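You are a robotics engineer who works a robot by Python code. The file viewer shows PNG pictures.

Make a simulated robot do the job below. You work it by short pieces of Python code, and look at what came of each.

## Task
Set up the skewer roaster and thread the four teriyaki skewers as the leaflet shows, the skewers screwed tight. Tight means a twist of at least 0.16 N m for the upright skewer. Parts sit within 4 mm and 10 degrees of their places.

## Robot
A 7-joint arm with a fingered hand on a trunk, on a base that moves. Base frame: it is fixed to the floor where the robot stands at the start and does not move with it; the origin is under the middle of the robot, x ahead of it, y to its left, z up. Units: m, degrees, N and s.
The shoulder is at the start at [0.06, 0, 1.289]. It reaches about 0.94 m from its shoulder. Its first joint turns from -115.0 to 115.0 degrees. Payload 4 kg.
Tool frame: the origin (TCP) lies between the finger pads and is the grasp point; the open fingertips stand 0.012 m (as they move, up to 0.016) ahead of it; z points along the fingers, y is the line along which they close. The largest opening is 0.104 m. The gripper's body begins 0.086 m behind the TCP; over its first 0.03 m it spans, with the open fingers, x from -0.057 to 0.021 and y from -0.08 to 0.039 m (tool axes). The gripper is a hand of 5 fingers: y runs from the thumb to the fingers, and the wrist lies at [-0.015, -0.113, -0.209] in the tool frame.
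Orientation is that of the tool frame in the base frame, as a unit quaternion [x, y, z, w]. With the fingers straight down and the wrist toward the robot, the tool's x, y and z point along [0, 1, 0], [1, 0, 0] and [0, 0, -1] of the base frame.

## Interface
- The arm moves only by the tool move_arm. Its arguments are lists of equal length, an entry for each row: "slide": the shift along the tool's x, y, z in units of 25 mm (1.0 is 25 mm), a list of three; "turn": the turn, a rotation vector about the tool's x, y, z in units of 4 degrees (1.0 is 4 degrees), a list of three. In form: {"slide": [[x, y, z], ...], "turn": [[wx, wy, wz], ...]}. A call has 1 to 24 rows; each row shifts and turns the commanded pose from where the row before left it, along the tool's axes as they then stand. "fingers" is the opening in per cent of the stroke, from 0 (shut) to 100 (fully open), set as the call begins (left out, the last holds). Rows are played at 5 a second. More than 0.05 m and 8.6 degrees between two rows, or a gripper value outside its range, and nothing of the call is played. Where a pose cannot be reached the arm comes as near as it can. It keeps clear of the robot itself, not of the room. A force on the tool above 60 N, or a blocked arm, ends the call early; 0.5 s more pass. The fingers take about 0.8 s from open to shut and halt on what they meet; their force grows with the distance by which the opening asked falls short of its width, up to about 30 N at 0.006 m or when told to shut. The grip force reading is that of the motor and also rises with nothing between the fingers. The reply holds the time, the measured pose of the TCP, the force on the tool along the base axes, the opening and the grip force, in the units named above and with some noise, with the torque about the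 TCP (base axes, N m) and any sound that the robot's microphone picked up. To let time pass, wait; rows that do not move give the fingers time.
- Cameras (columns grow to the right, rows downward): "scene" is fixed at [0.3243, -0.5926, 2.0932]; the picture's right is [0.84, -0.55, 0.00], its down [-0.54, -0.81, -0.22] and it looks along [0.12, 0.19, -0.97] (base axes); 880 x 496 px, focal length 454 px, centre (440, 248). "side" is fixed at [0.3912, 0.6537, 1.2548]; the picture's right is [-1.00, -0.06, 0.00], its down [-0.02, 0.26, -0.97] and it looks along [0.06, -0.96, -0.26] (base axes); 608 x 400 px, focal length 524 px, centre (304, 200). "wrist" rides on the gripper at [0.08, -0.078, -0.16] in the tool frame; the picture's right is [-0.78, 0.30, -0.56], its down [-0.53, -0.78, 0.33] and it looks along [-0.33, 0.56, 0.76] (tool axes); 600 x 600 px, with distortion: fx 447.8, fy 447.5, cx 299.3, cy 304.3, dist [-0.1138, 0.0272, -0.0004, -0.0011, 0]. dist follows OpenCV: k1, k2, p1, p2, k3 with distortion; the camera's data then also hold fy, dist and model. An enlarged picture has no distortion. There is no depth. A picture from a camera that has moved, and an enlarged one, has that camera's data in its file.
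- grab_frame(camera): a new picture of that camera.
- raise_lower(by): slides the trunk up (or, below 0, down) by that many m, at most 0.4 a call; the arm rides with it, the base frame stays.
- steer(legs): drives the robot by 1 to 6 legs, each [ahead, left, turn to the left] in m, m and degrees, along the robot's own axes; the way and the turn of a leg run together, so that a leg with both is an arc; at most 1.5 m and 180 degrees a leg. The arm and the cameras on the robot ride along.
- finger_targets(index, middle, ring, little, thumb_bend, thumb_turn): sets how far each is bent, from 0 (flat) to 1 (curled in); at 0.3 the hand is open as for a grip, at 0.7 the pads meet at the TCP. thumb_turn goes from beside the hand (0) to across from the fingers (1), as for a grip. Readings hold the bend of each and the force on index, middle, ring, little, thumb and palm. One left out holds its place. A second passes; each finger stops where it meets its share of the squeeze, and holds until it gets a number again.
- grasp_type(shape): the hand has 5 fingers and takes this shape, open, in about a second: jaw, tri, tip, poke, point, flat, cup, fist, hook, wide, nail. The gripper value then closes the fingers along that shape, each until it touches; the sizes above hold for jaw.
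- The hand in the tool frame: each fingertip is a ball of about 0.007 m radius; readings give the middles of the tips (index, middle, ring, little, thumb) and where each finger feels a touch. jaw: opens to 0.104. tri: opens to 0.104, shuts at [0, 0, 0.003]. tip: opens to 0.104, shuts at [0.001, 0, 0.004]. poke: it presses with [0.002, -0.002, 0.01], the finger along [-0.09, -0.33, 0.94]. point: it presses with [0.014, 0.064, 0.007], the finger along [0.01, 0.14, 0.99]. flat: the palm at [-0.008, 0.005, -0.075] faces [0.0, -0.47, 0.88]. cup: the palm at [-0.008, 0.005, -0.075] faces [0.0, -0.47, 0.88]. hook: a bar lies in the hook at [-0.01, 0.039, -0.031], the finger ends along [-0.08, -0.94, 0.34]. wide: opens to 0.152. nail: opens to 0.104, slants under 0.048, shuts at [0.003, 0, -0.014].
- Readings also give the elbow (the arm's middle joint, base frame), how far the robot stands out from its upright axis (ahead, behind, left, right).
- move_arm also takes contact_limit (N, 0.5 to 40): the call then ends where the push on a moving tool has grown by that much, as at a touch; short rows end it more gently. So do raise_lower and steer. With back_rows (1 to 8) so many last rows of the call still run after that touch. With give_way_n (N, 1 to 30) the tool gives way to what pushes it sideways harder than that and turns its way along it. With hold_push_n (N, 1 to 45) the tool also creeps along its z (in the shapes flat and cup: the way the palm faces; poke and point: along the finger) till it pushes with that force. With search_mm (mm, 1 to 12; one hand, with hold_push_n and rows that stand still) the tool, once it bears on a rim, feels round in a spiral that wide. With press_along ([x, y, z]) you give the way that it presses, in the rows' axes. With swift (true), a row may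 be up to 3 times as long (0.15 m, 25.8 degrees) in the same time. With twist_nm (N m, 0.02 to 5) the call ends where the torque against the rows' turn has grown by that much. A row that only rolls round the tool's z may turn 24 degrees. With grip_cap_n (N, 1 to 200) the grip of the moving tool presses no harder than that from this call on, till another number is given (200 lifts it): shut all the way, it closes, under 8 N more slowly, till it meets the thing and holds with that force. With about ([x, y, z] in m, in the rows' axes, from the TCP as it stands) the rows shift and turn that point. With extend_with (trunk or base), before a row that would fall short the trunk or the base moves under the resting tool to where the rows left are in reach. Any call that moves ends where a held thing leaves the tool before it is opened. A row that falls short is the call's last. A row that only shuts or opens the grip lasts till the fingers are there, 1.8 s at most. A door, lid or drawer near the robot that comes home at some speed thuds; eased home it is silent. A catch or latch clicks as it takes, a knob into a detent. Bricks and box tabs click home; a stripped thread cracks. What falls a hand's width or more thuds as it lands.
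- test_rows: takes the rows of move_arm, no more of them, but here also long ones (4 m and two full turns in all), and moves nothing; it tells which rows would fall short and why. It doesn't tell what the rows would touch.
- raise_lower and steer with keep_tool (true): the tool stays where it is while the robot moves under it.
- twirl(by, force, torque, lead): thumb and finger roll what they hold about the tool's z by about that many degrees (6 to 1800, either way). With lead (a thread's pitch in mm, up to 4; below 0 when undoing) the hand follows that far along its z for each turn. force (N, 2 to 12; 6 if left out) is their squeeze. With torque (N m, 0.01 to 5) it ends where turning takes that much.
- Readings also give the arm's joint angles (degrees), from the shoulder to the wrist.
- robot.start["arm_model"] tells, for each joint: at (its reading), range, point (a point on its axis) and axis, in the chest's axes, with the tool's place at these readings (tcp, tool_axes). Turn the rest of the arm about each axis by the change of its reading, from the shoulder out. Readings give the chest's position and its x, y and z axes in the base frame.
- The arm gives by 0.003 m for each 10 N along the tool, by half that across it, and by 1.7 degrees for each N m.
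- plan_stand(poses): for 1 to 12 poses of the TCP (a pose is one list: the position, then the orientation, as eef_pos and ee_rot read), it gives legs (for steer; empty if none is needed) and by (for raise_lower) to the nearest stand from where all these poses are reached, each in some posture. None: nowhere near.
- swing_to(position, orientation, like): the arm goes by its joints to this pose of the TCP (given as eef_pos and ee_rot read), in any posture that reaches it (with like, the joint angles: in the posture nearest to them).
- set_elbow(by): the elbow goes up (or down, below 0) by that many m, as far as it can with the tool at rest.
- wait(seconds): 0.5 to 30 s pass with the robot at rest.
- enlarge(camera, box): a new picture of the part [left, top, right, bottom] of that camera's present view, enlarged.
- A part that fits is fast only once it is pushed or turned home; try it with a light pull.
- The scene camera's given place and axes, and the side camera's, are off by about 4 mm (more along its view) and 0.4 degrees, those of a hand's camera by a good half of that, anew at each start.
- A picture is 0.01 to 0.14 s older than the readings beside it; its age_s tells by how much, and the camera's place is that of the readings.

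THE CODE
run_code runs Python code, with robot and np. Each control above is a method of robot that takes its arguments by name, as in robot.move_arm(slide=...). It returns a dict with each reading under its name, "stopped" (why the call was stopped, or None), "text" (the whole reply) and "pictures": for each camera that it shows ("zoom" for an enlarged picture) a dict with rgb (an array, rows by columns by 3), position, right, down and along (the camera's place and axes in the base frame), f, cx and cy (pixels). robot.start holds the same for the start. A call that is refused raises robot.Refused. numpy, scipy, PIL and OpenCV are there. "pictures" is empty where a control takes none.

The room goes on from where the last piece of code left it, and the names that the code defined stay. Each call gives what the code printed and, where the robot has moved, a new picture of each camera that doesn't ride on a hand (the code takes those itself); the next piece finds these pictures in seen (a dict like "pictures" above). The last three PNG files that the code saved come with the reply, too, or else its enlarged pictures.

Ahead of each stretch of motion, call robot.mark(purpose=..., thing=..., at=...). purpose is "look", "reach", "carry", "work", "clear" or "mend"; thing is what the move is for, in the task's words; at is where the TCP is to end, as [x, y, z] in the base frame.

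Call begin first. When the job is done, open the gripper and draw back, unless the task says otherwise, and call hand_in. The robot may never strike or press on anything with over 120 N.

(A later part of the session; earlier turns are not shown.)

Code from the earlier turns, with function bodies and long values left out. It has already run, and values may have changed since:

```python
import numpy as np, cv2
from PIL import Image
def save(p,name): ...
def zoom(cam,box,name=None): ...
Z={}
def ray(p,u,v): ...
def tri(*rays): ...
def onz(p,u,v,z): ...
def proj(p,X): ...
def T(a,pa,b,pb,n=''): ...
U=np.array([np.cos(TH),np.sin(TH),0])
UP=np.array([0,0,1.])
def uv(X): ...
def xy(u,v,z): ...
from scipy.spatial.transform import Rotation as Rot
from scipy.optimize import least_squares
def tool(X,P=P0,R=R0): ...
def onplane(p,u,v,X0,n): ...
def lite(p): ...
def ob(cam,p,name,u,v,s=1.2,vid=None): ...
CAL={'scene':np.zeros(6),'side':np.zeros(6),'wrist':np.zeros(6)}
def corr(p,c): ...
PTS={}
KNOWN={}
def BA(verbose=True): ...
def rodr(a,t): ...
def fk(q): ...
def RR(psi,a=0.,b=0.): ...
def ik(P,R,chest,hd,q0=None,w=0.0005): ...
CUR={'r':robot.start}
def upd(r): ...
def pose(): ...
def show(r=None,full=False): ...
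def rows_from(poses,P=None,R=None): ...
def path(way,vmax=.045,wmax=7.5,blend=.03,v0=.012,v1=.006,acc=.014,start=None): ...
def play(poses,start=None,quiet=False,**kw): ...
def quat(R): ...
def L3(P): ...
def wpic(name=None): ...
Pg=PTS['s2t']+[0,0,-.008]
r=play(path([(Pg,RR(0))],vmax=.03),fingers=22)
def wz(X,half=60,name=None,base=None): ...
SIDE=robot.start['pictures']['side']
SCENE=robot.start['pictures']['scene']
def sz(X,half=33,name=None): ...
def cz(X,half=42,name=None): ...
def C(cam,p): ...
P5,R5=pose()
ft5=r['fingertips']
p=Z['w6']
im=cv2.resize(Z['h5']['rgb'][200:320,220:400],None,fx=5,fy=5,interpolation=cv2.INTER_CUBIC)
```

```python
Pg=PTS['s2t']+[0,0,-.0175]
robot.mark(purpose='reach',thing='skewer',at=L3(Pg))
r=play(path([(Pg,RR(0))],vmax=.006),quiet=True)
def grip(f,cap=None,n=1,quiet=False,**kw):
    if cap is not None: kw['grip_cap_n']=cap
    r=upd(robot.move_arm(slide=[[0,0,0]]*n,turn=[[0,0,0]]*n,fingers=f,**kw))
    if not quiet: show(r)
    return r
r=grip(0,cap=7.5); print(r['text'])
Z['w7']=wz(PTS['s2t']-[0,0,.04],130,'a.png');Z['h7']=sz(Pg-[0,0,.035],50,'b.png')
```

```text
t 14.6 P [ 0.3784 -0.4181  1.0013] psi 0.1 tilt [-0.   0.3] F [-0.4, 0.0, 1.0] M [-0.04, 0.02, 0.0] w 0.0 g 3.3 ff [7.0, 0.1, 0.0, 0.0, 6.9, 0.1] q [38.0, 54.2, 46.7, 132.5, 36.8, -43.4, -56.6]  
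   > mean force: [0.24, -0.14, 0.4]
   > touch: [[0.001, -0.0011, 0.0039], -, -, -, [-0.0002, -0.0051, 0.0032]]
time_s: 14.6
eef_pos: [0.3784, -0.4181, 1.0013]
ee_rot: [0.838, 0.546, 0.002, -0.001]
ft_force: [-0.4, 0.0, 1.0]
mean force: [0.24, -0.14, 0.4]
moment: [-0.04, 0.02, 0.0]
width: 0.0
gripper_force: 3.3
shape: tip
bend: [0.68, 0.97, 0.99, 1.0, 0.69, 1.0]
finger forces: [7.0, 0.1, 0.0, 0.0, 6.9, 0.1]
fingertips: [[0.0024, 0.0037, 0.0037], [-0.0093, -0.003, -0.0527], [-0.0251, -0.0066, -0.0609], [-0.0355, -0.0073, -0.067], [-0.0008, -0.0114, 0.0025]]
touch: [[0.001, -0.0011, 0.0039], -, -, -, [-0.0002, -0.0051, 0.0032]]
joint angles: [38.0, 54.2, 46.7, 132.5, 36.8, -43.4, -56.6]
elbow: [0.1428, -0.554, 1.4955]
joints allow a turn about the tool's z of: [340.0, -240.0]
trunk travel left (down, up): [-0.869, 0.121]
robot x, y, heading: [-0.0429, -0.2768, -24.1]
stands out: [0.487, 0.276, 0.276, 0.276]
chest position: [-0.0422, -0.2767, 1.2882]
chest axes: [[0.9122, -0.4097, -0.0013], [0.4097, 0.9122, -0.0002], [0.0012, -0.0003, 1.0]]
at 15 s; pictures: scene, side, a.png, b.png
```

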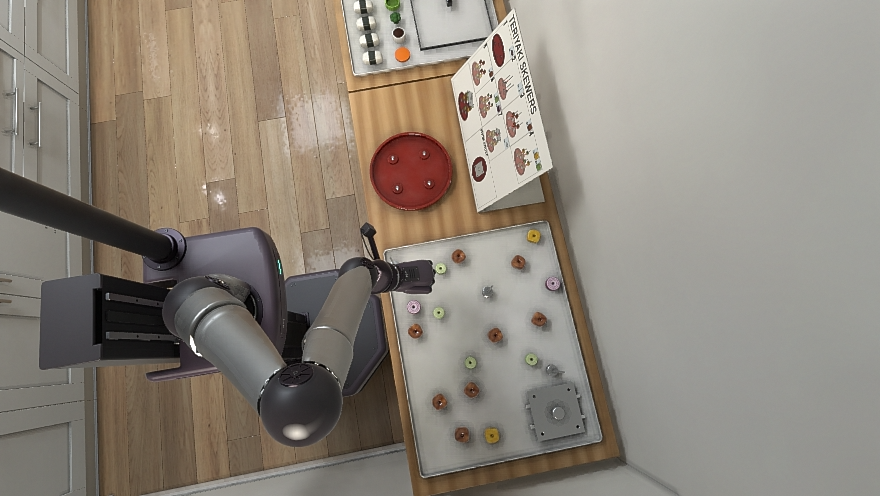

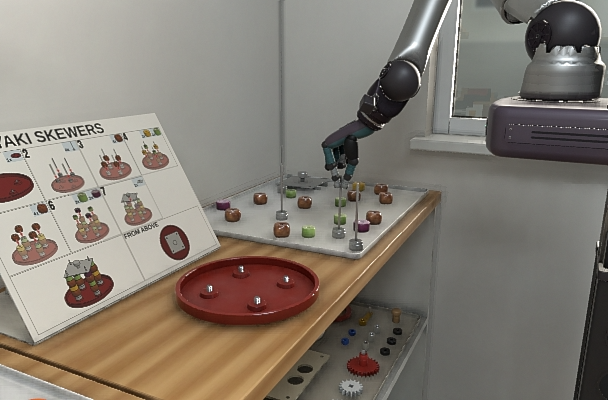

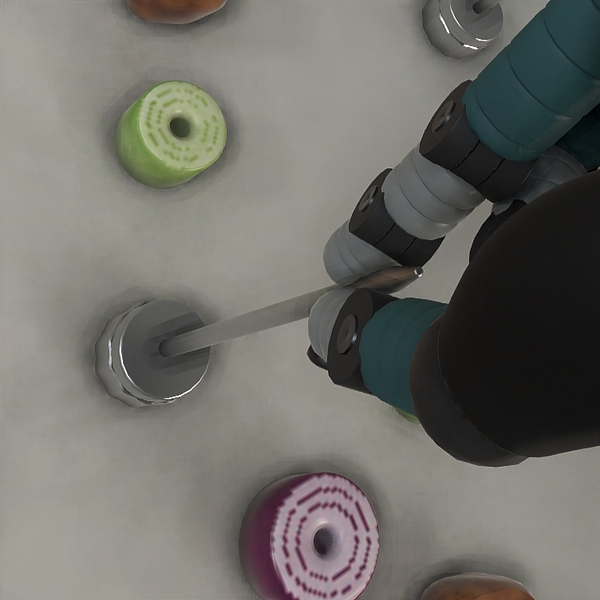

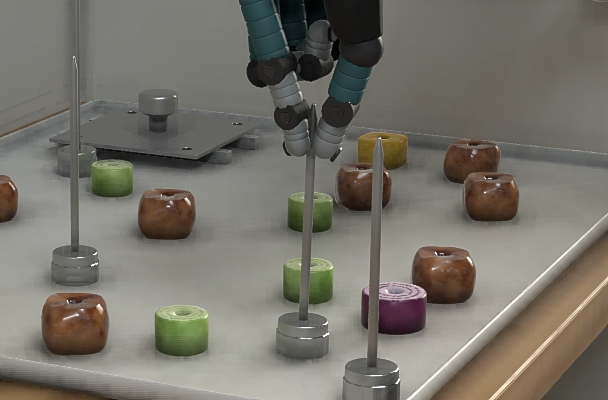

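```python
P,R=pose()
Ph=PTS['stud1']+[0,0,.129]+U*.003
robot.mark(purpose='carry',thing='skewer',at=L3(Ph))
r=play(path([(P+[0,0,.058],RR(0),.025),(np.array([Ph[0],Ph[1],1.06]),RR(0)),(Ph,RR(0),.02)],vmax=.04,blend=[.025,.025],v0=.006,acc=.008))
print(r['fingertips'],r.get('touch'))
Z['w8']=wz(PTS['stud1']+[0,0,.06],130,'a.png');Z['h8']=sz(PTS['stud1']+[0,0,.065],55,'b.png');Z['h8b']=sz(PTS['stud1']+[0,0,.015],33,'c.png')
P8,R8=pose()
```

```text
t 19.2 P [ 0.5881 -0.1117  1.0313] psi 0.1 tilt [0.  0.2] F [-0.7, 0.0, -0.3] M [0.01, -0.01, 0.01] w 0.0 g 7.8 ff [8.1, 0.0, 0.1, 0.0, 8.0, 0.0] q [-17.4, 66.6, 51.3, 85.0, 78.6, -61.0, -73.0]  
   > touch: [[0.0008, 0.0011, 0.0038], -, -, -, [-0.0004, -0.005, 0.0033]]
[[0.0017, 0.0061, 0.0051], [-0.0077, -0.0019, -0.0583], [-0.0248, -0.0047, -0.0653], [-0.0377, -0.0057, -0.0697], [0.0011, -0.0092, 0.003]] [[0.0008, 0.0011, 0.0038], None, None, None, [-0.0004, -0.005, 0.0033]]
at 19 s; pictures: scene, side, a.png, b.png, c.png
```

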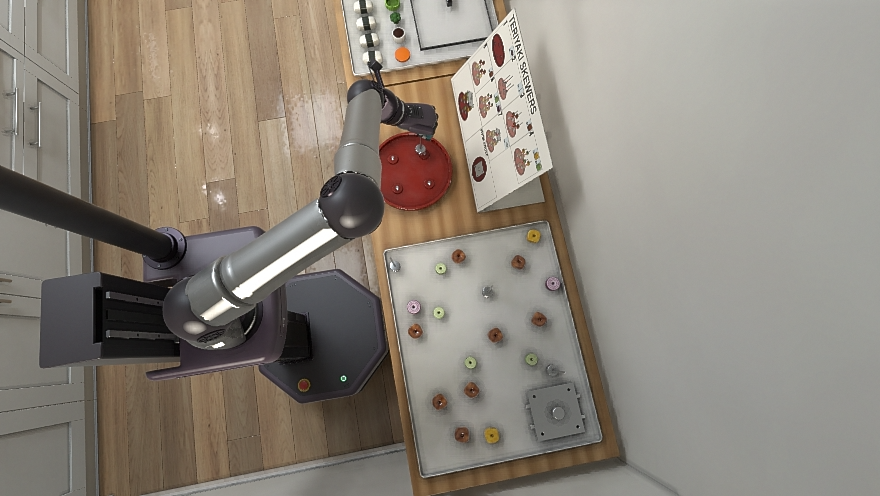

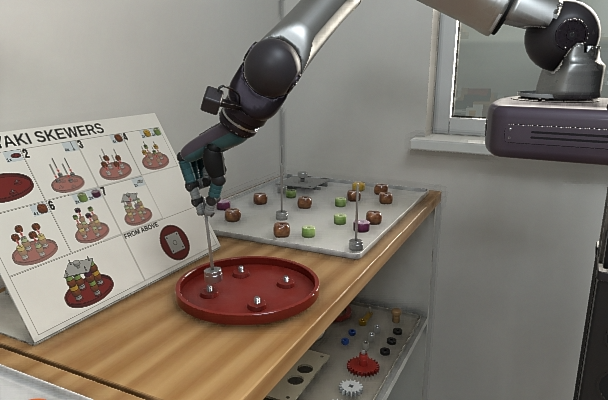

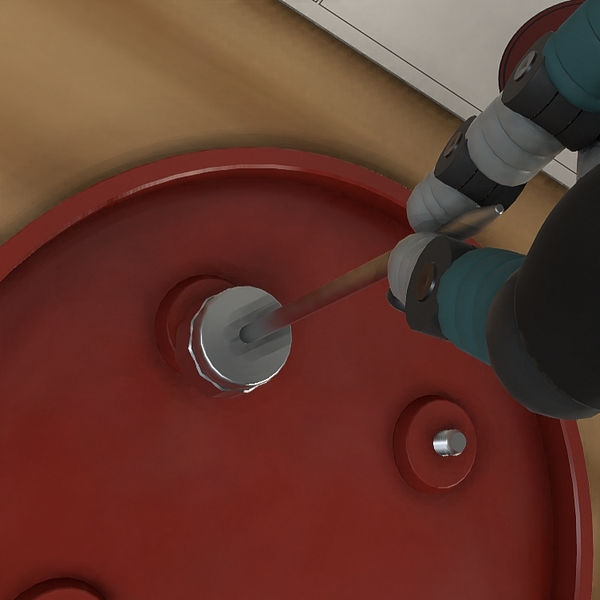

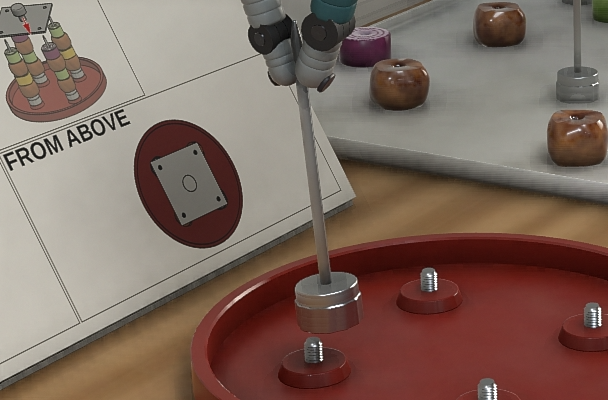

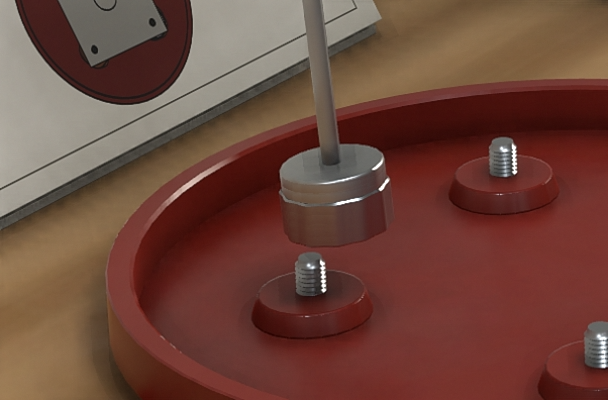

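```python
ob('wrist',Z['w8'],'stud2',457,442,1.2,3)
BA(['stud0','stud1','stud2','stud3'])
def T2(*obs):
    X,e=tri(*[ray(C(c,Z[k] if isinstance(k,str) else k),*px) for c,k,px in obs]); return X,np.round(np.array(e)*1000,2)
F,e=T2(('wrist','w8',(245.5,335.5)),('side','h8b',(332,163)));print(F,e,tool(F,P8,R8))
Tp,e=T2(('wrist','w8',(499,208.5)),('side','h8',(296,19)));print(Tp,e,tool(Tp,P8,R8))
ax=(Tp-F);print(np.linalg.norm(ax),np.degrees(uv(ax/np.linalg.norm(ax))))
print(proj(C('side',Z['h8b']),PTS['stud1']),proj(C('side',Z['h8b']),PTS['stud2']))
im=cv2.resize(Z['h8b']['rgb'][130:345,235:410],None,fx=4,fy=4,interpolation=cv2.INTER_CUBIC);Image.fromarray(im).save('a.png')
Z['c8']=cz(F+[0,0,.04],42,'b.png')
Z['w8b']=wz(PTS['stud2'],50,'c.png')
print(proj(C('scene',Z['c8']),F))
```

```text
scene [ 0.3311  0.4786 -0.6447] [-0.1816  0.0064  0.0959]
side [-0.8605  2.293   5.8611] [ 0.0564  0.2323 -0.0897]
wrist [-0.0876  0.5096 -4.0706] [ 0.0041 -0.1423  0.252 ]
rms 0.3438703813086858 []
stud0 [ 0.5048 -0.0768  0.9013] [0.7 0.7 0.7]
stud1 [ 0.587  -0.1135  0.9013] [0.7 0.7 0.7]
stud2 [ 0.5501 -0.1956  0.9012] [0.5 0.7 0.7]
stud3 [ 0.4679 -0.1589  0.9013] [0.6 0.7 0.7]
[ 0.579  -0.1094  0.9298] [0.04 0.04] [-0.0019 -0.0091  0.1015]
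[ 0.5877 -0.1115  1.0476] [0.44 0.44] [ 0.0001 -0.0005 -0.0163]
0.11807592782795212 [ 4.2309  0.802  57.1337]
[310.3916 257.2063] [503.1721 141.6993]
[446.8432 291.4095]
at 19 s; pictures: a.png, b.png, c.png
```

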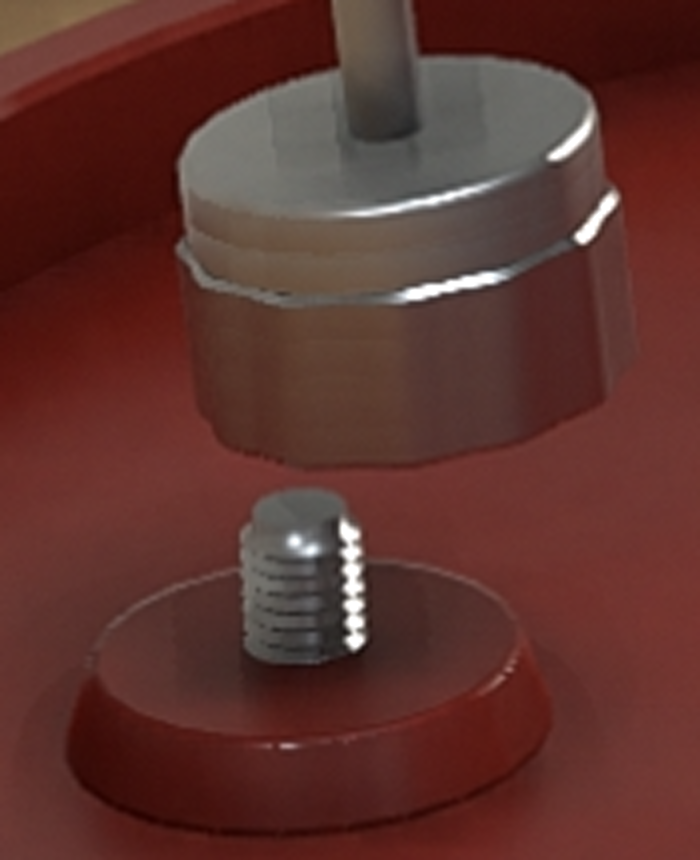

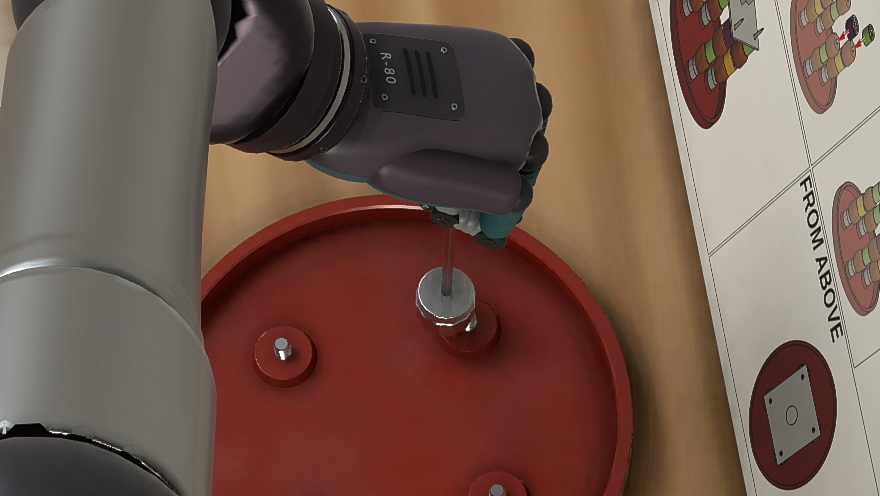

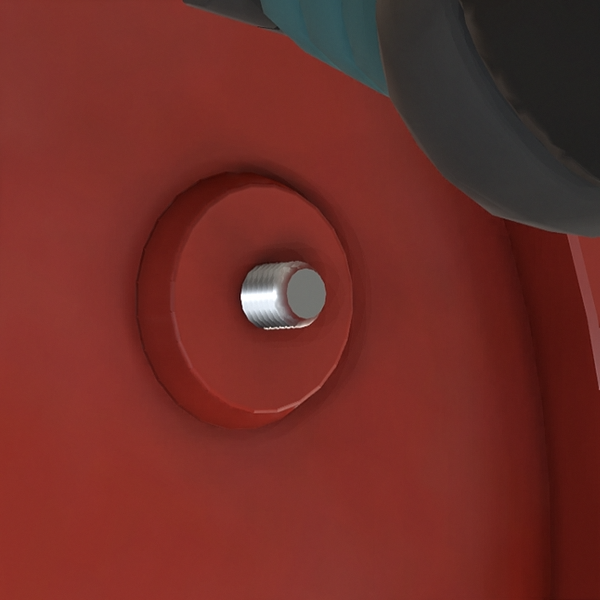

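```python
def plumb(Ft,Tt,Rn):
    d=(Ft-Tt)/np.linalg.norm(Ft-Tt); dw=Rn@d; axx=np.cross(dw,-UP)
    return Rot.from_rotvec(axx/np.linalg.norm(axx)*np.arcsin(np.linalg.norm(axx))).as_matrix()@Rn, Ft+.017*d
Ft,Tt=tool(F,P8,R8),tool(Tp,P8,R8)
Rn,Bt=plumb(Ft,Tt,RR(0))
Pn=PTS['stud1']+[0,0,.003]-Rn@Bt
robot.mark(purpose='carry',thing='skewer',at=L3(Pn))
r=play(path([(Pn,Rn)],vmax=.004,wmax=1.3,v0=.003,v1=.002))
P9,R9=pose();print(r['fingertips'])
Z['w9']=wz(PTS['stud1']+[0,0,.06],130,'a.png');Z['h9']=sz(PTS['stud1']+[0,0,.065],55,'b.png');Z['h9b']=sz(PTS['stud1']+[0,0,.015],33,'c.png')
for k,c in (('w9','wrist'),('h9','side'),('h9b','side')): print(k,proj(C(c,Z[k]),P9+R9@Ft),proj(C(c,Z[k]),P9+R9@Tt))
print(P9+R9@Bt-PTS['stud1'])
```

```text
t 20.4 P [ 0.5887 -0.1142  1.0229] psi -0.1 tilt [-4.1  0.9] F [-0.1, 0.6, -1.2] M [0.01, 0.0, -0.02] w 0.0 g 7.5 ff [8.1, 0.0, 0.1, 0.1, 8.0, 0.0] q [-18.6, 66.6, 49.0, 87.3, 72.8, -61.1, -66.0]  
   > touch: [[0.0011, 0.0013, 0.0049], -, -, -, [-0.0007, -0.0047, 0.0026]]
[[0.0017, 0.0061, 0.0051], [-0.0077, -0.0019, -0.0583], [-0.0248, -0.0047, -0.0653], [-0.0377, -0.0057, -0.0697], [0.0011, -0.0092, 0.003]]
w9 [245.222  321.8685] [497.3529 197.2582]
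h9 [311.5839 297.7632] [298.4501  37.0897]
h9b [307.6065 187.1721] [ 285.7168 -247.2839]
[-0.0001 -0.0003  0.0028]
at 20 s; pictures: scene, side, a.png, b.png, c.png
```

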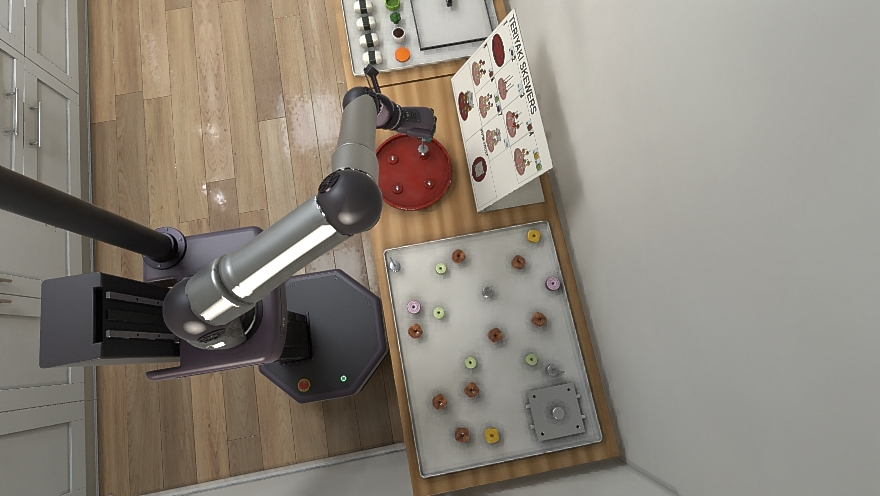

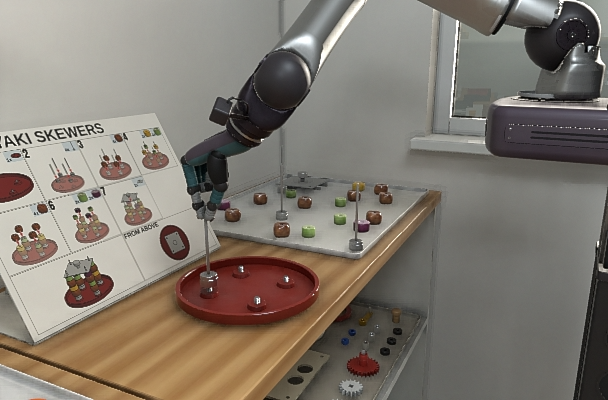

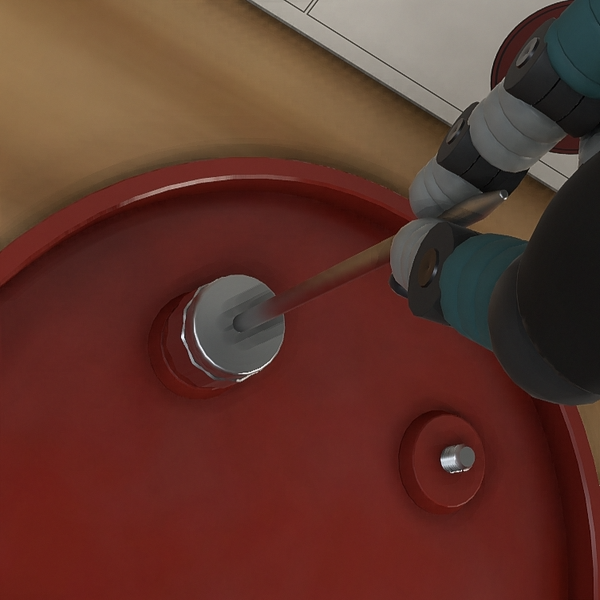

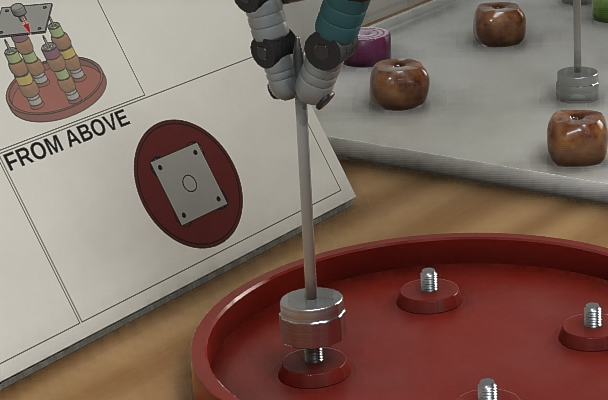

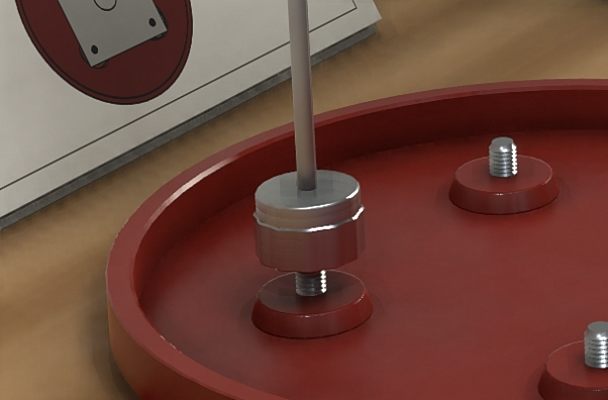

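```python
F,e=T2(('wrist','w9',(240,324)),('side','h9b',(307.5,189)));print(F,e,tool(F,P9,R9))
Tp,e=T2(('wrist','w9',(504,195)),('side','h9',(298,36)));print(Tp,e,tool(Tp,P9,R9))
d=(F-Tp)/np.linalg.norm(F-Tp);B=F+.017*d;print(np.degrees(uv(d)),uv(B-PTS['stud1']))
print(proj(C('wrist',Z['w9']),PTS['stud2']),(464,457.5))
```

```text
[ 0.5864 -0.1121  0.9212] [0.14 0.14] [-0.0006 -0.0102  0.1012]
[ 0.5877 -0.1153  1.0391] [0. 0.] [-0.0011  0.0007 -0.0162]
[ -1.1877   1.1333 -57.2723] [-0.0014  0.0013  0.0029]
[463.3786 457.7947] (464, 457.5)
at 20 s; pictures: none, as the robot has not moved
```

```python
Ft,Tt=tool(F,P9,R9),tool(Tp,P9,R9)
Rn,Bt=plumb(Ft,Tt,R9)
Pn=PTS['stud1']-Rn@Bt
robot.mark(purpose='carry',thing='skewer',at=L3(Pn-[0,0,.002]))
poses=[(Pn+[0,0,.0022],Rn),(Pn+[0,0,.0012],Rn)]+[(Pn+[0,0,-.001*k],Rn) for k in range(0,9)]
r=play(poses,contact_limit=2.5); print(r['text'][:300])
P9,R9=pose();print(r['fingertips'],P9+R9@Bt-PTS['stud1'])
Z['w9']=wz(PTS['stud1']+[0,0,.06],130,'a.png');Z['h9']=sz(PTS['stud1']+[0,0,.065],55,'b.png');Z['h9b']=sz(PTS['stud1']+[0,0,.015],33,'c.png')
for k,c in (('w9','wrist'),('h9','side'),('h9b','side')): print(k,proj(C(c,Z[k]),P9+R9@Ft),proj(C(c,Z[k]),P9+R9@Tt))
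```

```text
t 23.3 P [ 0.5893 -0.1138  1.0151] psi 0.0 tilt [-5.5 -0.4] F [-0.9, -0.7, 0.2] M [0.02, 0.02, -0.01] w 0.0 g 7.4 ff [8.4, 0.0, 0.0, 0.1, 8.4, 0.0] q [-20.1, 67.5, 47.7, 86.7, 71.7, -62.3, -65.1] STOP stopped in row 11: the force on the tool changed by as much as was asked; the commanded pose now lies on the row's line, as far along as the tool got
   > touch: [[0.0009, 0.001, 0.0036], -, -, -, [-0.0008, -0.003, 0.003]]
time_s: 23.3
eef_pos: [0.5893, -0.1138, 1.0151]
ee_rot: [0.837, 0.544, 0.023, 0.042]
ft_force: [-0.9, -0.7, 0.2]
moment: [0.02, 0.02, -0.01]
width: 0.0
gripper_force: 7.4
shape: tip
bend: [0.67, 1.0, 1.0, 1.0, 0.69, 1.0]
finger forces: [8.4, 0.0, 0.0, 0.1, 8.4, 0.0]
fingertips: [[0.0017, 0.0061, 0.0
[[0.0017, 0.0061, 0.0051], [-0.0077, -0.0019, -0.0583], [-0.0248, -0.0047, -0.0653], [-0.0377, -0.0057, -0.0697], [0.0011, -0.0092, 0.003]] [ 0.0013 -0.0014 -0.0049]
w9 [228.7432 325.0628] [493.4633 195.0827]
h9 [309.8498 312.9553] [297.4274  54.3392]
h9b [304.7164 212.4922] [ 284.0123 -218.5346]
at 23 s; pictures: scene, side, a.png, b.png, c.png
```

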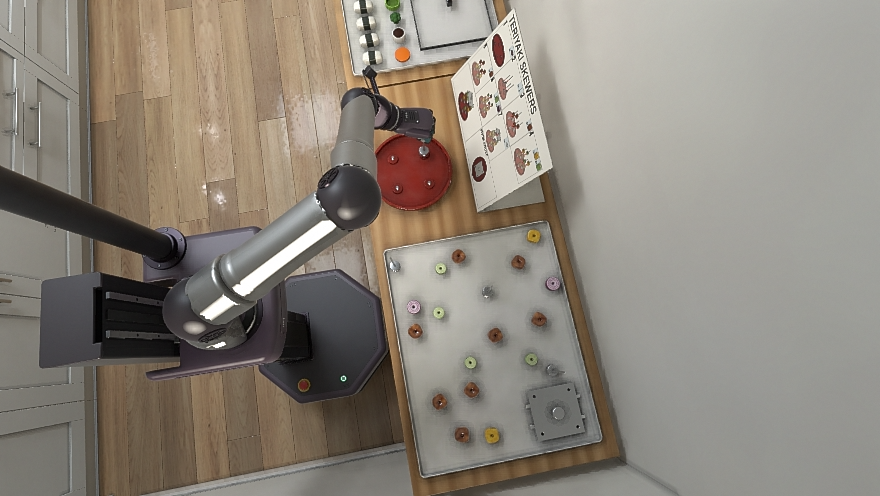

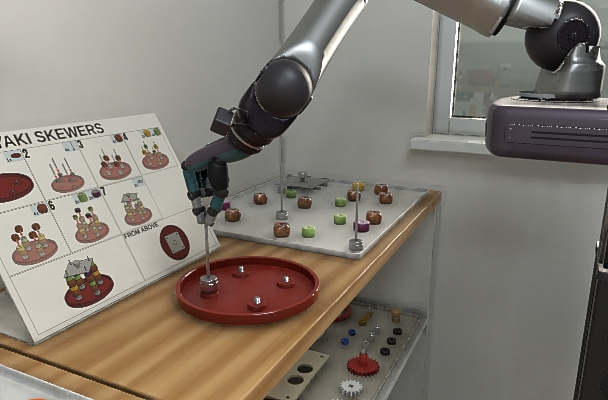

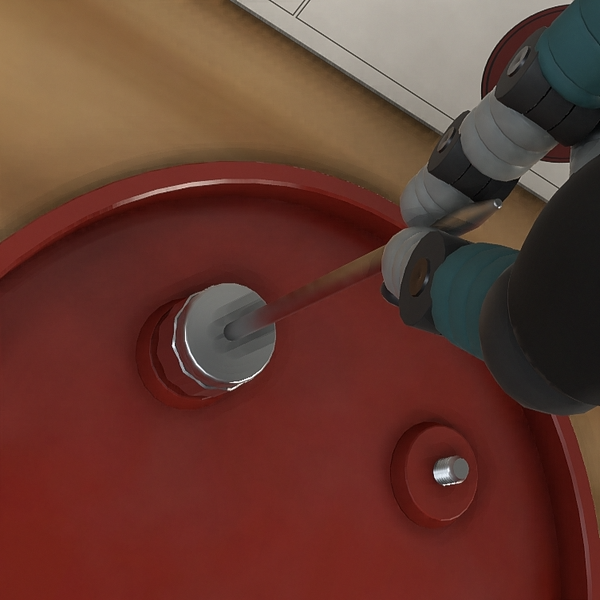

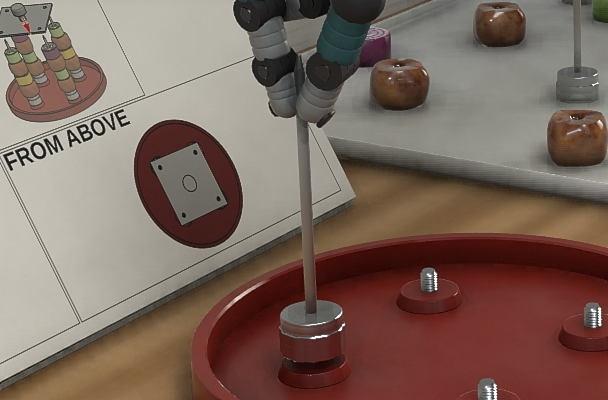

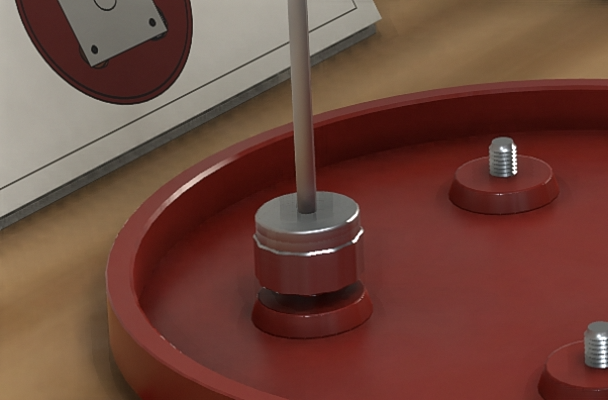

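```python
P,R=pose()
Pn=np.array([*PTS['stud1'][:2],P[2]-.0003])+U*.001
robot.mark(purpose='work',thing='skewer',at=L3(Pn))
r=play(path([(Pn,RR(0))],vmax=.004,wmax=2.2,v0=.003,v1=.002))
r=upd(robot.twirl(by=720,force=6,lead=1.25,torque=0.05)); print(r['text'])
Z['w9']=wz(PTS['stud1']+[0,0,.06],130,'a.png');Z['h9']=sz(PTS['stud1']+[0,0,.065],55,'b.png');Z['h9b']=sz(PTS['stud1']+[0,0,.015],33,'c.png')
```

```text
t 24.3 P [ 0.5869 -0.114   1.0142] psi 0.0 tilt [-0.1  0.1] F [3.7, 0.8, 2.5] M [-0.03, -0.06, 0.0] w 0.0 g 7.4 ff [10.1, 0.0, 0.0, 0.0, 7.5, 0.1] q [-17.9, 68.0, 49.9, 84.7, 77.3, -60.3, -71.3]  
   > touch: [[0.0009, 0.0014, 0.0053], -, -, -, [0.0006, -0.003, 0.0034]]
time_s: 43.7
eef_pos: [0.5887, -0.1117, 1.0125]
ee_rot: [0.839, 0.544, -0.001, -0.002]
ft_force: [0.2, 2.7, -0.2]
mean force: [-1.04, 2.1, 0.03]
moment: [0.01, 0.0, 0.0]
width: 0.0
gripper_force: 10.0
shape: tip
bend: [0.71, 1.0, 1.0, 1.0, 0.7, 1.0]
finger forces: [0.0, 0.1, 0.0, 0.0, 0.0, 0.1]
fingertips: [[0.0018, 0.0022, 0.0032], [-0.0072, -0.0016, -0.0592], [-0.0248, -0.0047, -0.0653], [-0.0371, -0.005, -0.0705], [0.0016, -0.0049, 0.0021]]
joint angles: [-18.9, 67.9, 49.0, 83.7, 78.5, -59.8, -71.8]
elbow: [0.3332, -0.33, 1.4197]
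trunk travel left (down, up): [-0.869, 0.121]
robot x, y, heading: [-0.0429, -0.2768, -24.1]
stands out: [0.554, 0.276, 0.448, 0.276]
chest position: [-0.0426, -0.2742, 1.2889]
chest axes: [[0.9122, -0.4097, -0.0015], [0.4097, 0.9122, -0.0021], [0.0023, 0.0013, 1.0]]
fingers rolled: 146.0
strokes: 3
stopped: the grip shut on nothing
at 44 s; pictures: scene, side, a.png, b.png, c.png
```

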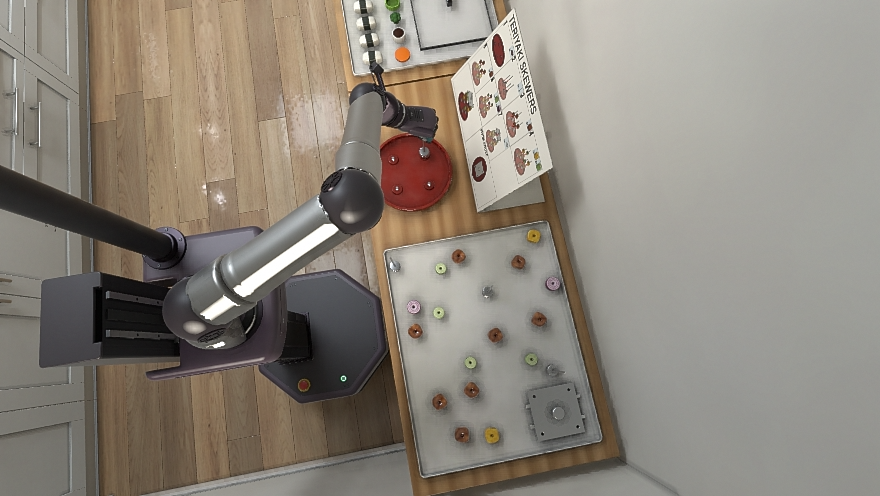

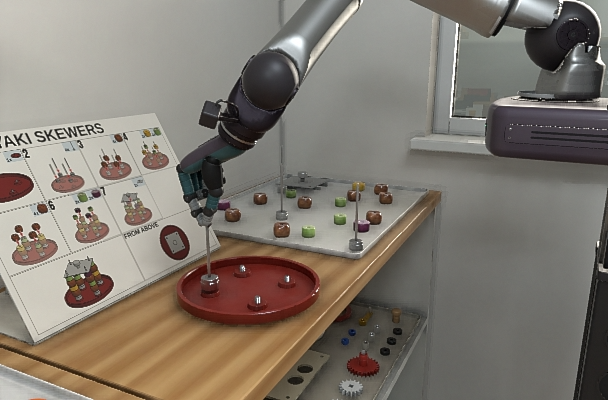

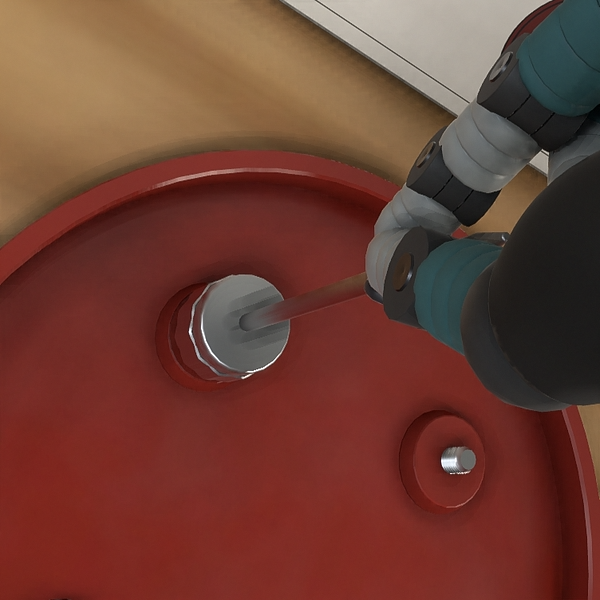

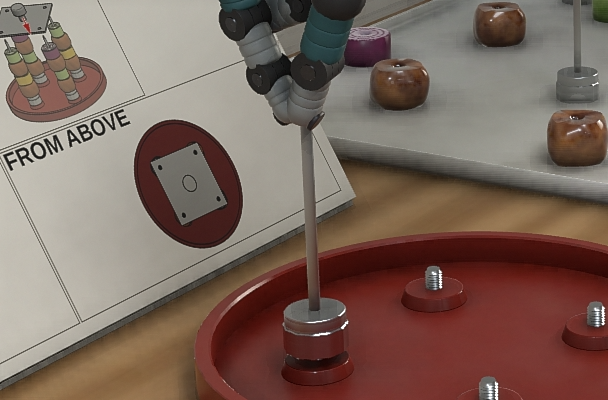

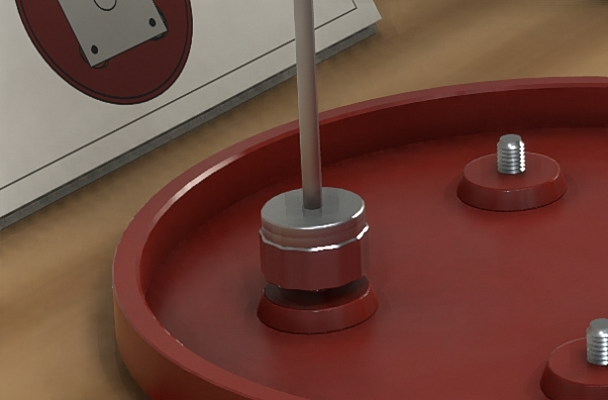

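```python
Z['c9']=zoom('scene',[338,130,485,213],'a.png')
Z['h10']=zoom('side',[170,225,325,327],'b.png')
Z['w10']=wz(pose()[0]+[0,0,.005],60,'c.png')
show()
```

```text
t 43.7 P [ 0.5887 -0.1117  1.0125] psi -0.1 tilt [0.3 0. ] F [0.2, 2.7, -0.2] M [0.01, 0.0, 0.0] w 0.0 g 10.0 ff [0.0, 0.1, 0.0, 0.0, 0.0, 0.1] q [-18.9, 67.9, 49.0, 83.7, 78.5, -59.8, -71.8] STOP the grip shut on nothing
   > mean force: [-1.04, 2.1, 0.03]
at 44 s; pictures: a.png, b.png, c.png
```

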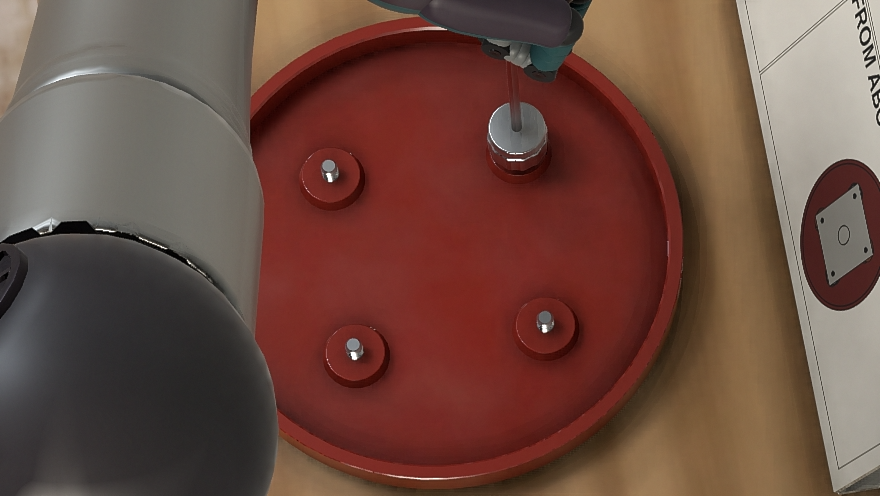

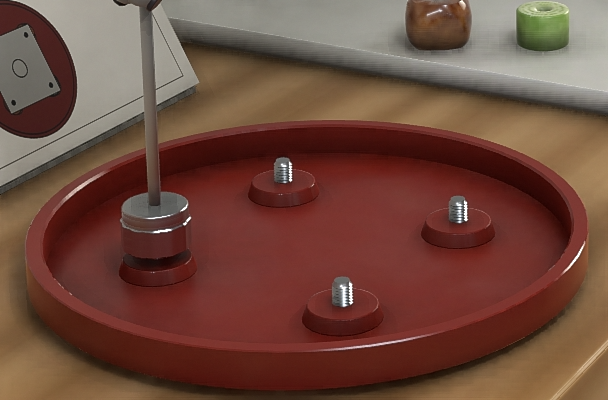

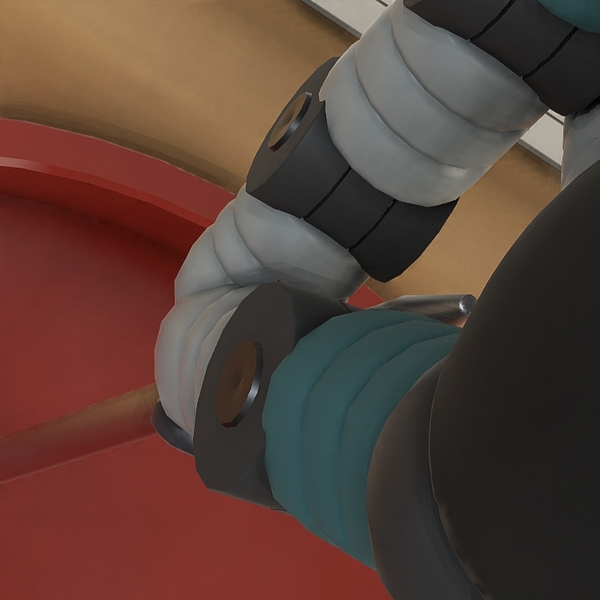

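```python
STUD0={k:PTS[f'stud{k}'].copy() for k in range(4)}
def fitbase(obs):
    """obs: {stud index: xyz}; returns all four stud tops"""
    A=np.array([STUD0[k][:2] for k in obs]);B=np.array([obs[k][:2] for k in obs]);a,b=A.mean(0),B.mean(0)
    H=(A-a).T@(B-b);th=np.arctan2(H[0,1]-H[1,0],H[0,0]+H[1,1]);Rm=np.array([[np.cos(th),-np.sin(th)],[np.sin(th),np.cos(th)]])
    S={k:np.array([*(Rm@(STUD0[k][:2]-a)+b),STUD0[k][2]]) for k in range(4)}
    c=np.mean([S[k]-STUD0[k] for k in range(4)],0);print('base shift uv mm',np.round(uv(c)[:2]*1000,1),'turn',round(np.degrees(th),2),'res',[round(float(np.linalg.norm(S[k][:2]-obs[k][:2]))*1000,2) for k in obs])
    return S
o={}
for k,a,b in [(0,(329,165.5),(342.5,280.5)),(2,(544.5,316.5),(283,160.5)),(3,(352.5,344.5),(458,199))]:
    o[k],e=T2(('scene','c9',a),('side','h10',b));print(k,o[k],e)
ST=fitbase(o)
F,e=T2(('scene','c9',(517,127.5)),('side','h10',(154.5,205)),('wrist','w9',(245,323)));print('foot',F,e,uv(F-ST[1]))
Tp=onz(C('wrist',Z['w10']),467,305,F[2]+.1175);print('tip',Tp,uv(Tp-ST[1]),tool(Tp,*pose()))
P,R=pose()
def test(poses):
    sl,tu=rows_from(poses); return robot.test_rows(slide=sl,turn=tu)['text']
Pn=np.array([*ST[1][:2],P[2]])
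print(test([(Pn,RR(p)) for p in range(15,181,15)]))
print(test([(Pn,RR(-p)) for p in range(15,151,15)]))
```

```text
0 [ 0.5045 -0.0783  0.9012] [0.14 0.14]
2 [ 0.5482 -0.1975  0.9014] [0.01 0.01]
3 [ 0.4664 -0.1599  0.9012] [0.15 0.15]
base shift uv mm [-0.3 -2. ] turn -0.75 res [0.05, 0.05, 0.07]
foot [ 0.5862 -0.1169  0.9145] [0.54 0.76 1.  ] [ 0.0004 -0.0008  0.0133]
tip [ 0.5859 -0.1181  1.032 ] [ 0.0006 -0.0021  0.1308] [-0.007  -0.     -0.0195]
would fall short: row 5, 6, 7, 8, 9, 10, 11, 12 (row 5: joint 7 at its end (1 is at the shoulder); short by 0.0 m and 4.0 degrees; no clear posture reaches the last pose from here; it does with the base 0.1 m ahead and 0.0 to the left; it does with the tool turned by [5.0, -14.0, 0.0] degrees about the base axes; with extend_with the robot looks for a place from which the rows are in reach)
fingertips at the last pose, as now bent (base frame): [[0.584, -0.116, 1.01], [0.592, -0.109, 1.072], [0.601, -0.094, 1.078], [0.606, -0.083, 1.083], [0.591, -0.118, 1.011]]
would fall short: row 8, 9, 10 (row 8: joint 6 at its end (1 is at the shoulder); short by 0.001 m and 15.0 degrees; no clear posture reaches the last pose from here; it does with the base 0.1 m ahead and 0.0 to the left; it does with the tool turned by [3.0, -30.0, 0.0] degrees about the base axes; with extend_with the robot looks for a place from which the rows are in reach)
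fingertips at the last pose, as now bent (base frame): [[0.585, -0.117, 1.01], [0.588, -0.107, 1.072], [0.589, -0.09, 1.078], [0.588, -0.078, 1.083], [0.592, -0.116, 1.011]]
at 44 s; pictures: scene, side
```

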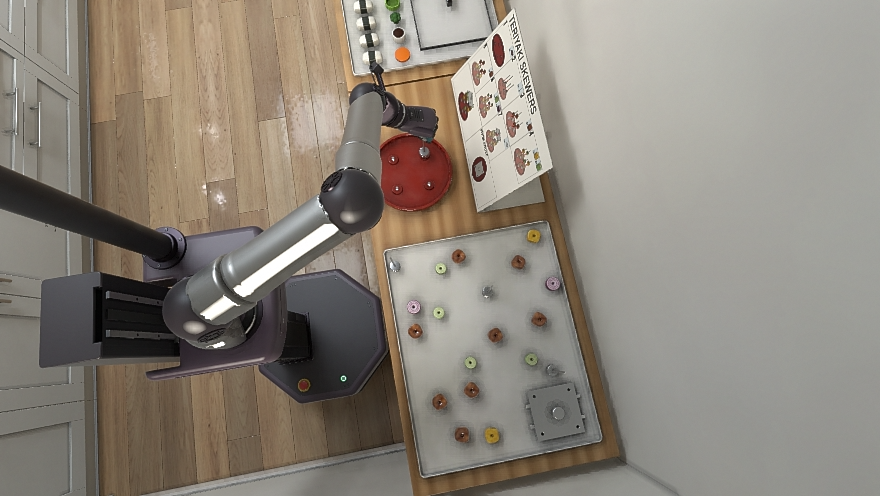

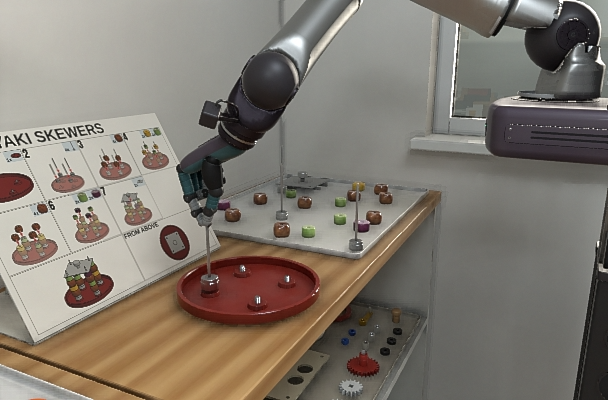

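```python
def zside(p,px,XY):
    o,d=ray(C('side',p),*px); t=((XY[:2]-o[:2])@d[:2])/(d[:2]@d[:2]); return (o+t*d)[2]
print('foot top now',zside(Z['h9b'],(314.5,207),ST[1]),zside(Z['h10'],(154.5,205),ST[1]),'boss top',zside(Z['h8b'],(312,292),STUD0[1]),'stud top',zside(Z['h8b'],(310,257),STUD0[1]))
CH=np.array(CUR['r']['chest position']);HD=-24.1
Rc=Rot.from_euler('z',HD,degrees=True).as_matrix()
def swivel(q):
    _,_,pts=fk(q);S=pts[1];W=pts[5];E=pts[3];n=(W-S)/np.linalg.norm(W-S);e=(E-S)-((E-S)@n)*n;up=UP-(UP@n)*n;up/=np.linalg.norm(up)
    return np.degrees(np.arctan2(np.cross(up,e)@n,up@e))
def iks(P,R,sw,q0):
    Pc=Rc.T@(P-CH);Rl=Rc.T@R
    def f(q):
        p,r,_=fk(q); return np.concatenate([(p-Pc)*10,Rot.from_matrix(Rl.T@r).as_rotvec()*3,[(swivel(q)-sw)*.01]])
    s=least_squares(f,q0); return s.x,np.linalg.norm(s.fun)
q=np.array(CUR['r']['joint angles']);print(swivel(q))
for sw in (60,30,10,0,-20):
    print('sw',sw)
    q0,_=iks(Pn,RR(0),sw,q);res={}
    for sgn,lim in((1,151),(-1,91)):
        qq=q0
        for ps in range(0,lim,10):
            qq,e=iks(Pn,RR(sgn*ps),sw,qq);res[sgn*ps]=(qq,e)
    for ps in range(-90,151,30): print(ps,np.round(res[ps][0]),round(res[ps][1],2))
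```

```text
foot top now 0.9144430628565607 0.914298907524489 boss top 0.8912885839844797 stud top 0.9013217608014512
44.79760283139528
sw 60
-90 [ -37.   88.   60.   30.  101. -110.  -28.] 0.0
-60 [-29.  83.  60.  54.  90. -99. -41.] 0.0
-30 [-21.  79.  61.  72.  78. -86. -56.] 0.0
0 [-12.  76.  62.  85.  68. -69. -74.] 0.0
30 [  -3.   75.   63.   91.   65.  -49. -100.] 0.0
60 [   2.   76.   62.   88.   86.  -30. -147.] 0.0
90 [   2.   78.   62.   77.  135.  -34. -219.] 0.0
120 [  -5.   81.   61.   59.  153.  -57. -260.] 0.0
150 [ -17.   86.   60.   37.  153.  -84. -287.] 0.0
sw 30
-90 [ -42.   82.   30.   30.  129. -103.  -31.] 0.0
-60 [-39.  73.  31.  54. 117. -86. -44.] 0.0
-30 [-33.  66.  33.  72. 103. -68. -56.] 0.0
0 [-26.  61.  35.  85.  88. -50. -69.] 0.0
30 [-18.  59.  35.  91.  77. -29. -89.] 0.0
60 [ -12.   60.   35.   88.  121.  -10. -161.] 0.0
90 [ -12.   64.   34.   77.  188.  -28. -254.] 0.0
120 [ -16.   71.   32.   59.  189.  -55. -278.] 0.0
150 [ -23.   80.   30.   37.  183.  -83. -297.] 0.0
sw 10
-90 [-47.  81.  10.  30. 148. -99. -35.] 0.0
-60 [-47.  70.  11.  54. 135. -79. -50.] 0.0
-30 [-46.  61.  11.  72. 121. -57. -61.] 0.0
0 [-41.  56.  12.  85. 104. -36. -71.] 0.0
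30 [-34.  53.  12.  91.  86. -15. -83.] 0.0
60 [-27.  55.  12.  88.  52.   9. -78.] 0.0
90 [-24.  59.  12.  77.  43.  33. -96.] 0.0
120 [ -25.   67.   11.   59.   32.   59. -109.] 0.0
150 [ -29.   77.   10.   37.   23.   84. -123.] 0.0
sw 0
-90 [-50.  80.   0.  30. 157. -98. -38.] 0.0
-60 [-52.  69.   0.  54. 145. -76. -53.] 0.0
-30 [-52.  61.   0.  72. 131. -53. -65.] 0.0
0 [-49.  55.   0.  85. 115. -30. -75.] 0.0
30 [-43.  52.   0.  91.  93.  -7. -83.] 0.0
60 [ -36.   54.    0.   88. -105.  -15.   86.] 0.0
90 [ -32.   59.    0.   77. -123.  -38.   77.] 0.0
120 [ -31.   67.    0.   59. -137.  -62.   67.] 0.0
150 [ -33.   77.    0.   37. -148.  -85.   54.] 0.0
sw -20
-90 [-55.  81. -20.  30. 175. -97. -43.] 0.0
-60 [-62.  71. -21.  54. 165. -72. -62.] 0.0
-30 [-65.  63. -22.  72. 156. -46. -78.] 0.0
0 [-65.  58. -24.  85. 149. -20. -97.] 0.0
30 [ -60.   55.  -24.   91.  266.   -7. -242.] 0.0
60 [ -52.   57.  -24.   88.  273.  -29. -278.] 0.0
90 [ -46.   61.  -23.   77.  257.  -49. -290.] 0.0
120 [ -41.   68.  -21.   59.  243.  -69. -300.] 0.0
150 [ -39.   78.  -20.   37.  232.  -90. -311.] 0.0
at 44 s; pictures: none, as the robot has not moved
```

```python
def axis_pose(k,psi,z,off=(0.0003,-0.001,0),a=0):
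    R=RR(psi,a); return np.array([*ST[k][:2],z])-R@np.array(off),R
def ease(a0,a1,step,first=.45):
    n=max(2,int(np.ceil(abs(a1-a0)/step+2*(1-first))))
    w=np.ones(n);w[0]=w[-1]=first
    return a0+(a1-a0)*np.cumsum(w)/w.sum()
zt=1.0314-.0170
robot.mark(purpose='mend',thing='skewer',at=L3(axis_pose(1,55,zt)[0]))
P,R=pose()
poses=[(P,R),((P+axis_pose(1,0,zt)[0])/2,RR(2))]+[axis_pose(1,p,zt) for p in ease(2,55,8)]
r=play(poses,fingers=16)
print(r['fingertips'])
Z['w11']=wz(pose()[0]-[0,0,.03],110,'a.png');Z['h11']=sz(ST[1]+[0,0,.015],33,'b.png')
P11,R11=pose()
print(proj(C('wrist',Z['w11']),np.array([*ST[1][:2],1.0314])),proj(C('wrist',Z['w11']),np.array([*ST[1][:2],.9143])))
```

```text
t 47.1 P [ 0.5885 -0.1141  1.0149] psi 55.3 tilt [-0.2 -0. ] F [-0.2, 0.5, 0.5] M [0.01, 0.02, 0.0] w 0.0154 g 0.1 ff [0.0, 0.1, 0.0, 0.1, 0.1, 0.0] q [-4.1, 67.7, 51.6, 87.9, 88.1, -23.4, -135.5]  
[[0.0013, 0.0155, 0.0036], [-0.0081, -0.0039, -0.0468], [-0.0252, -0.0072, -0.0551], [-0.0364, -0.0092, -0.0625], [0.0001, -0.0157, 0.0033]]
[448.065  256.3169] [150.0874 360.3318]
at 47 s; pictures: scene, side, a.png, b.png
```

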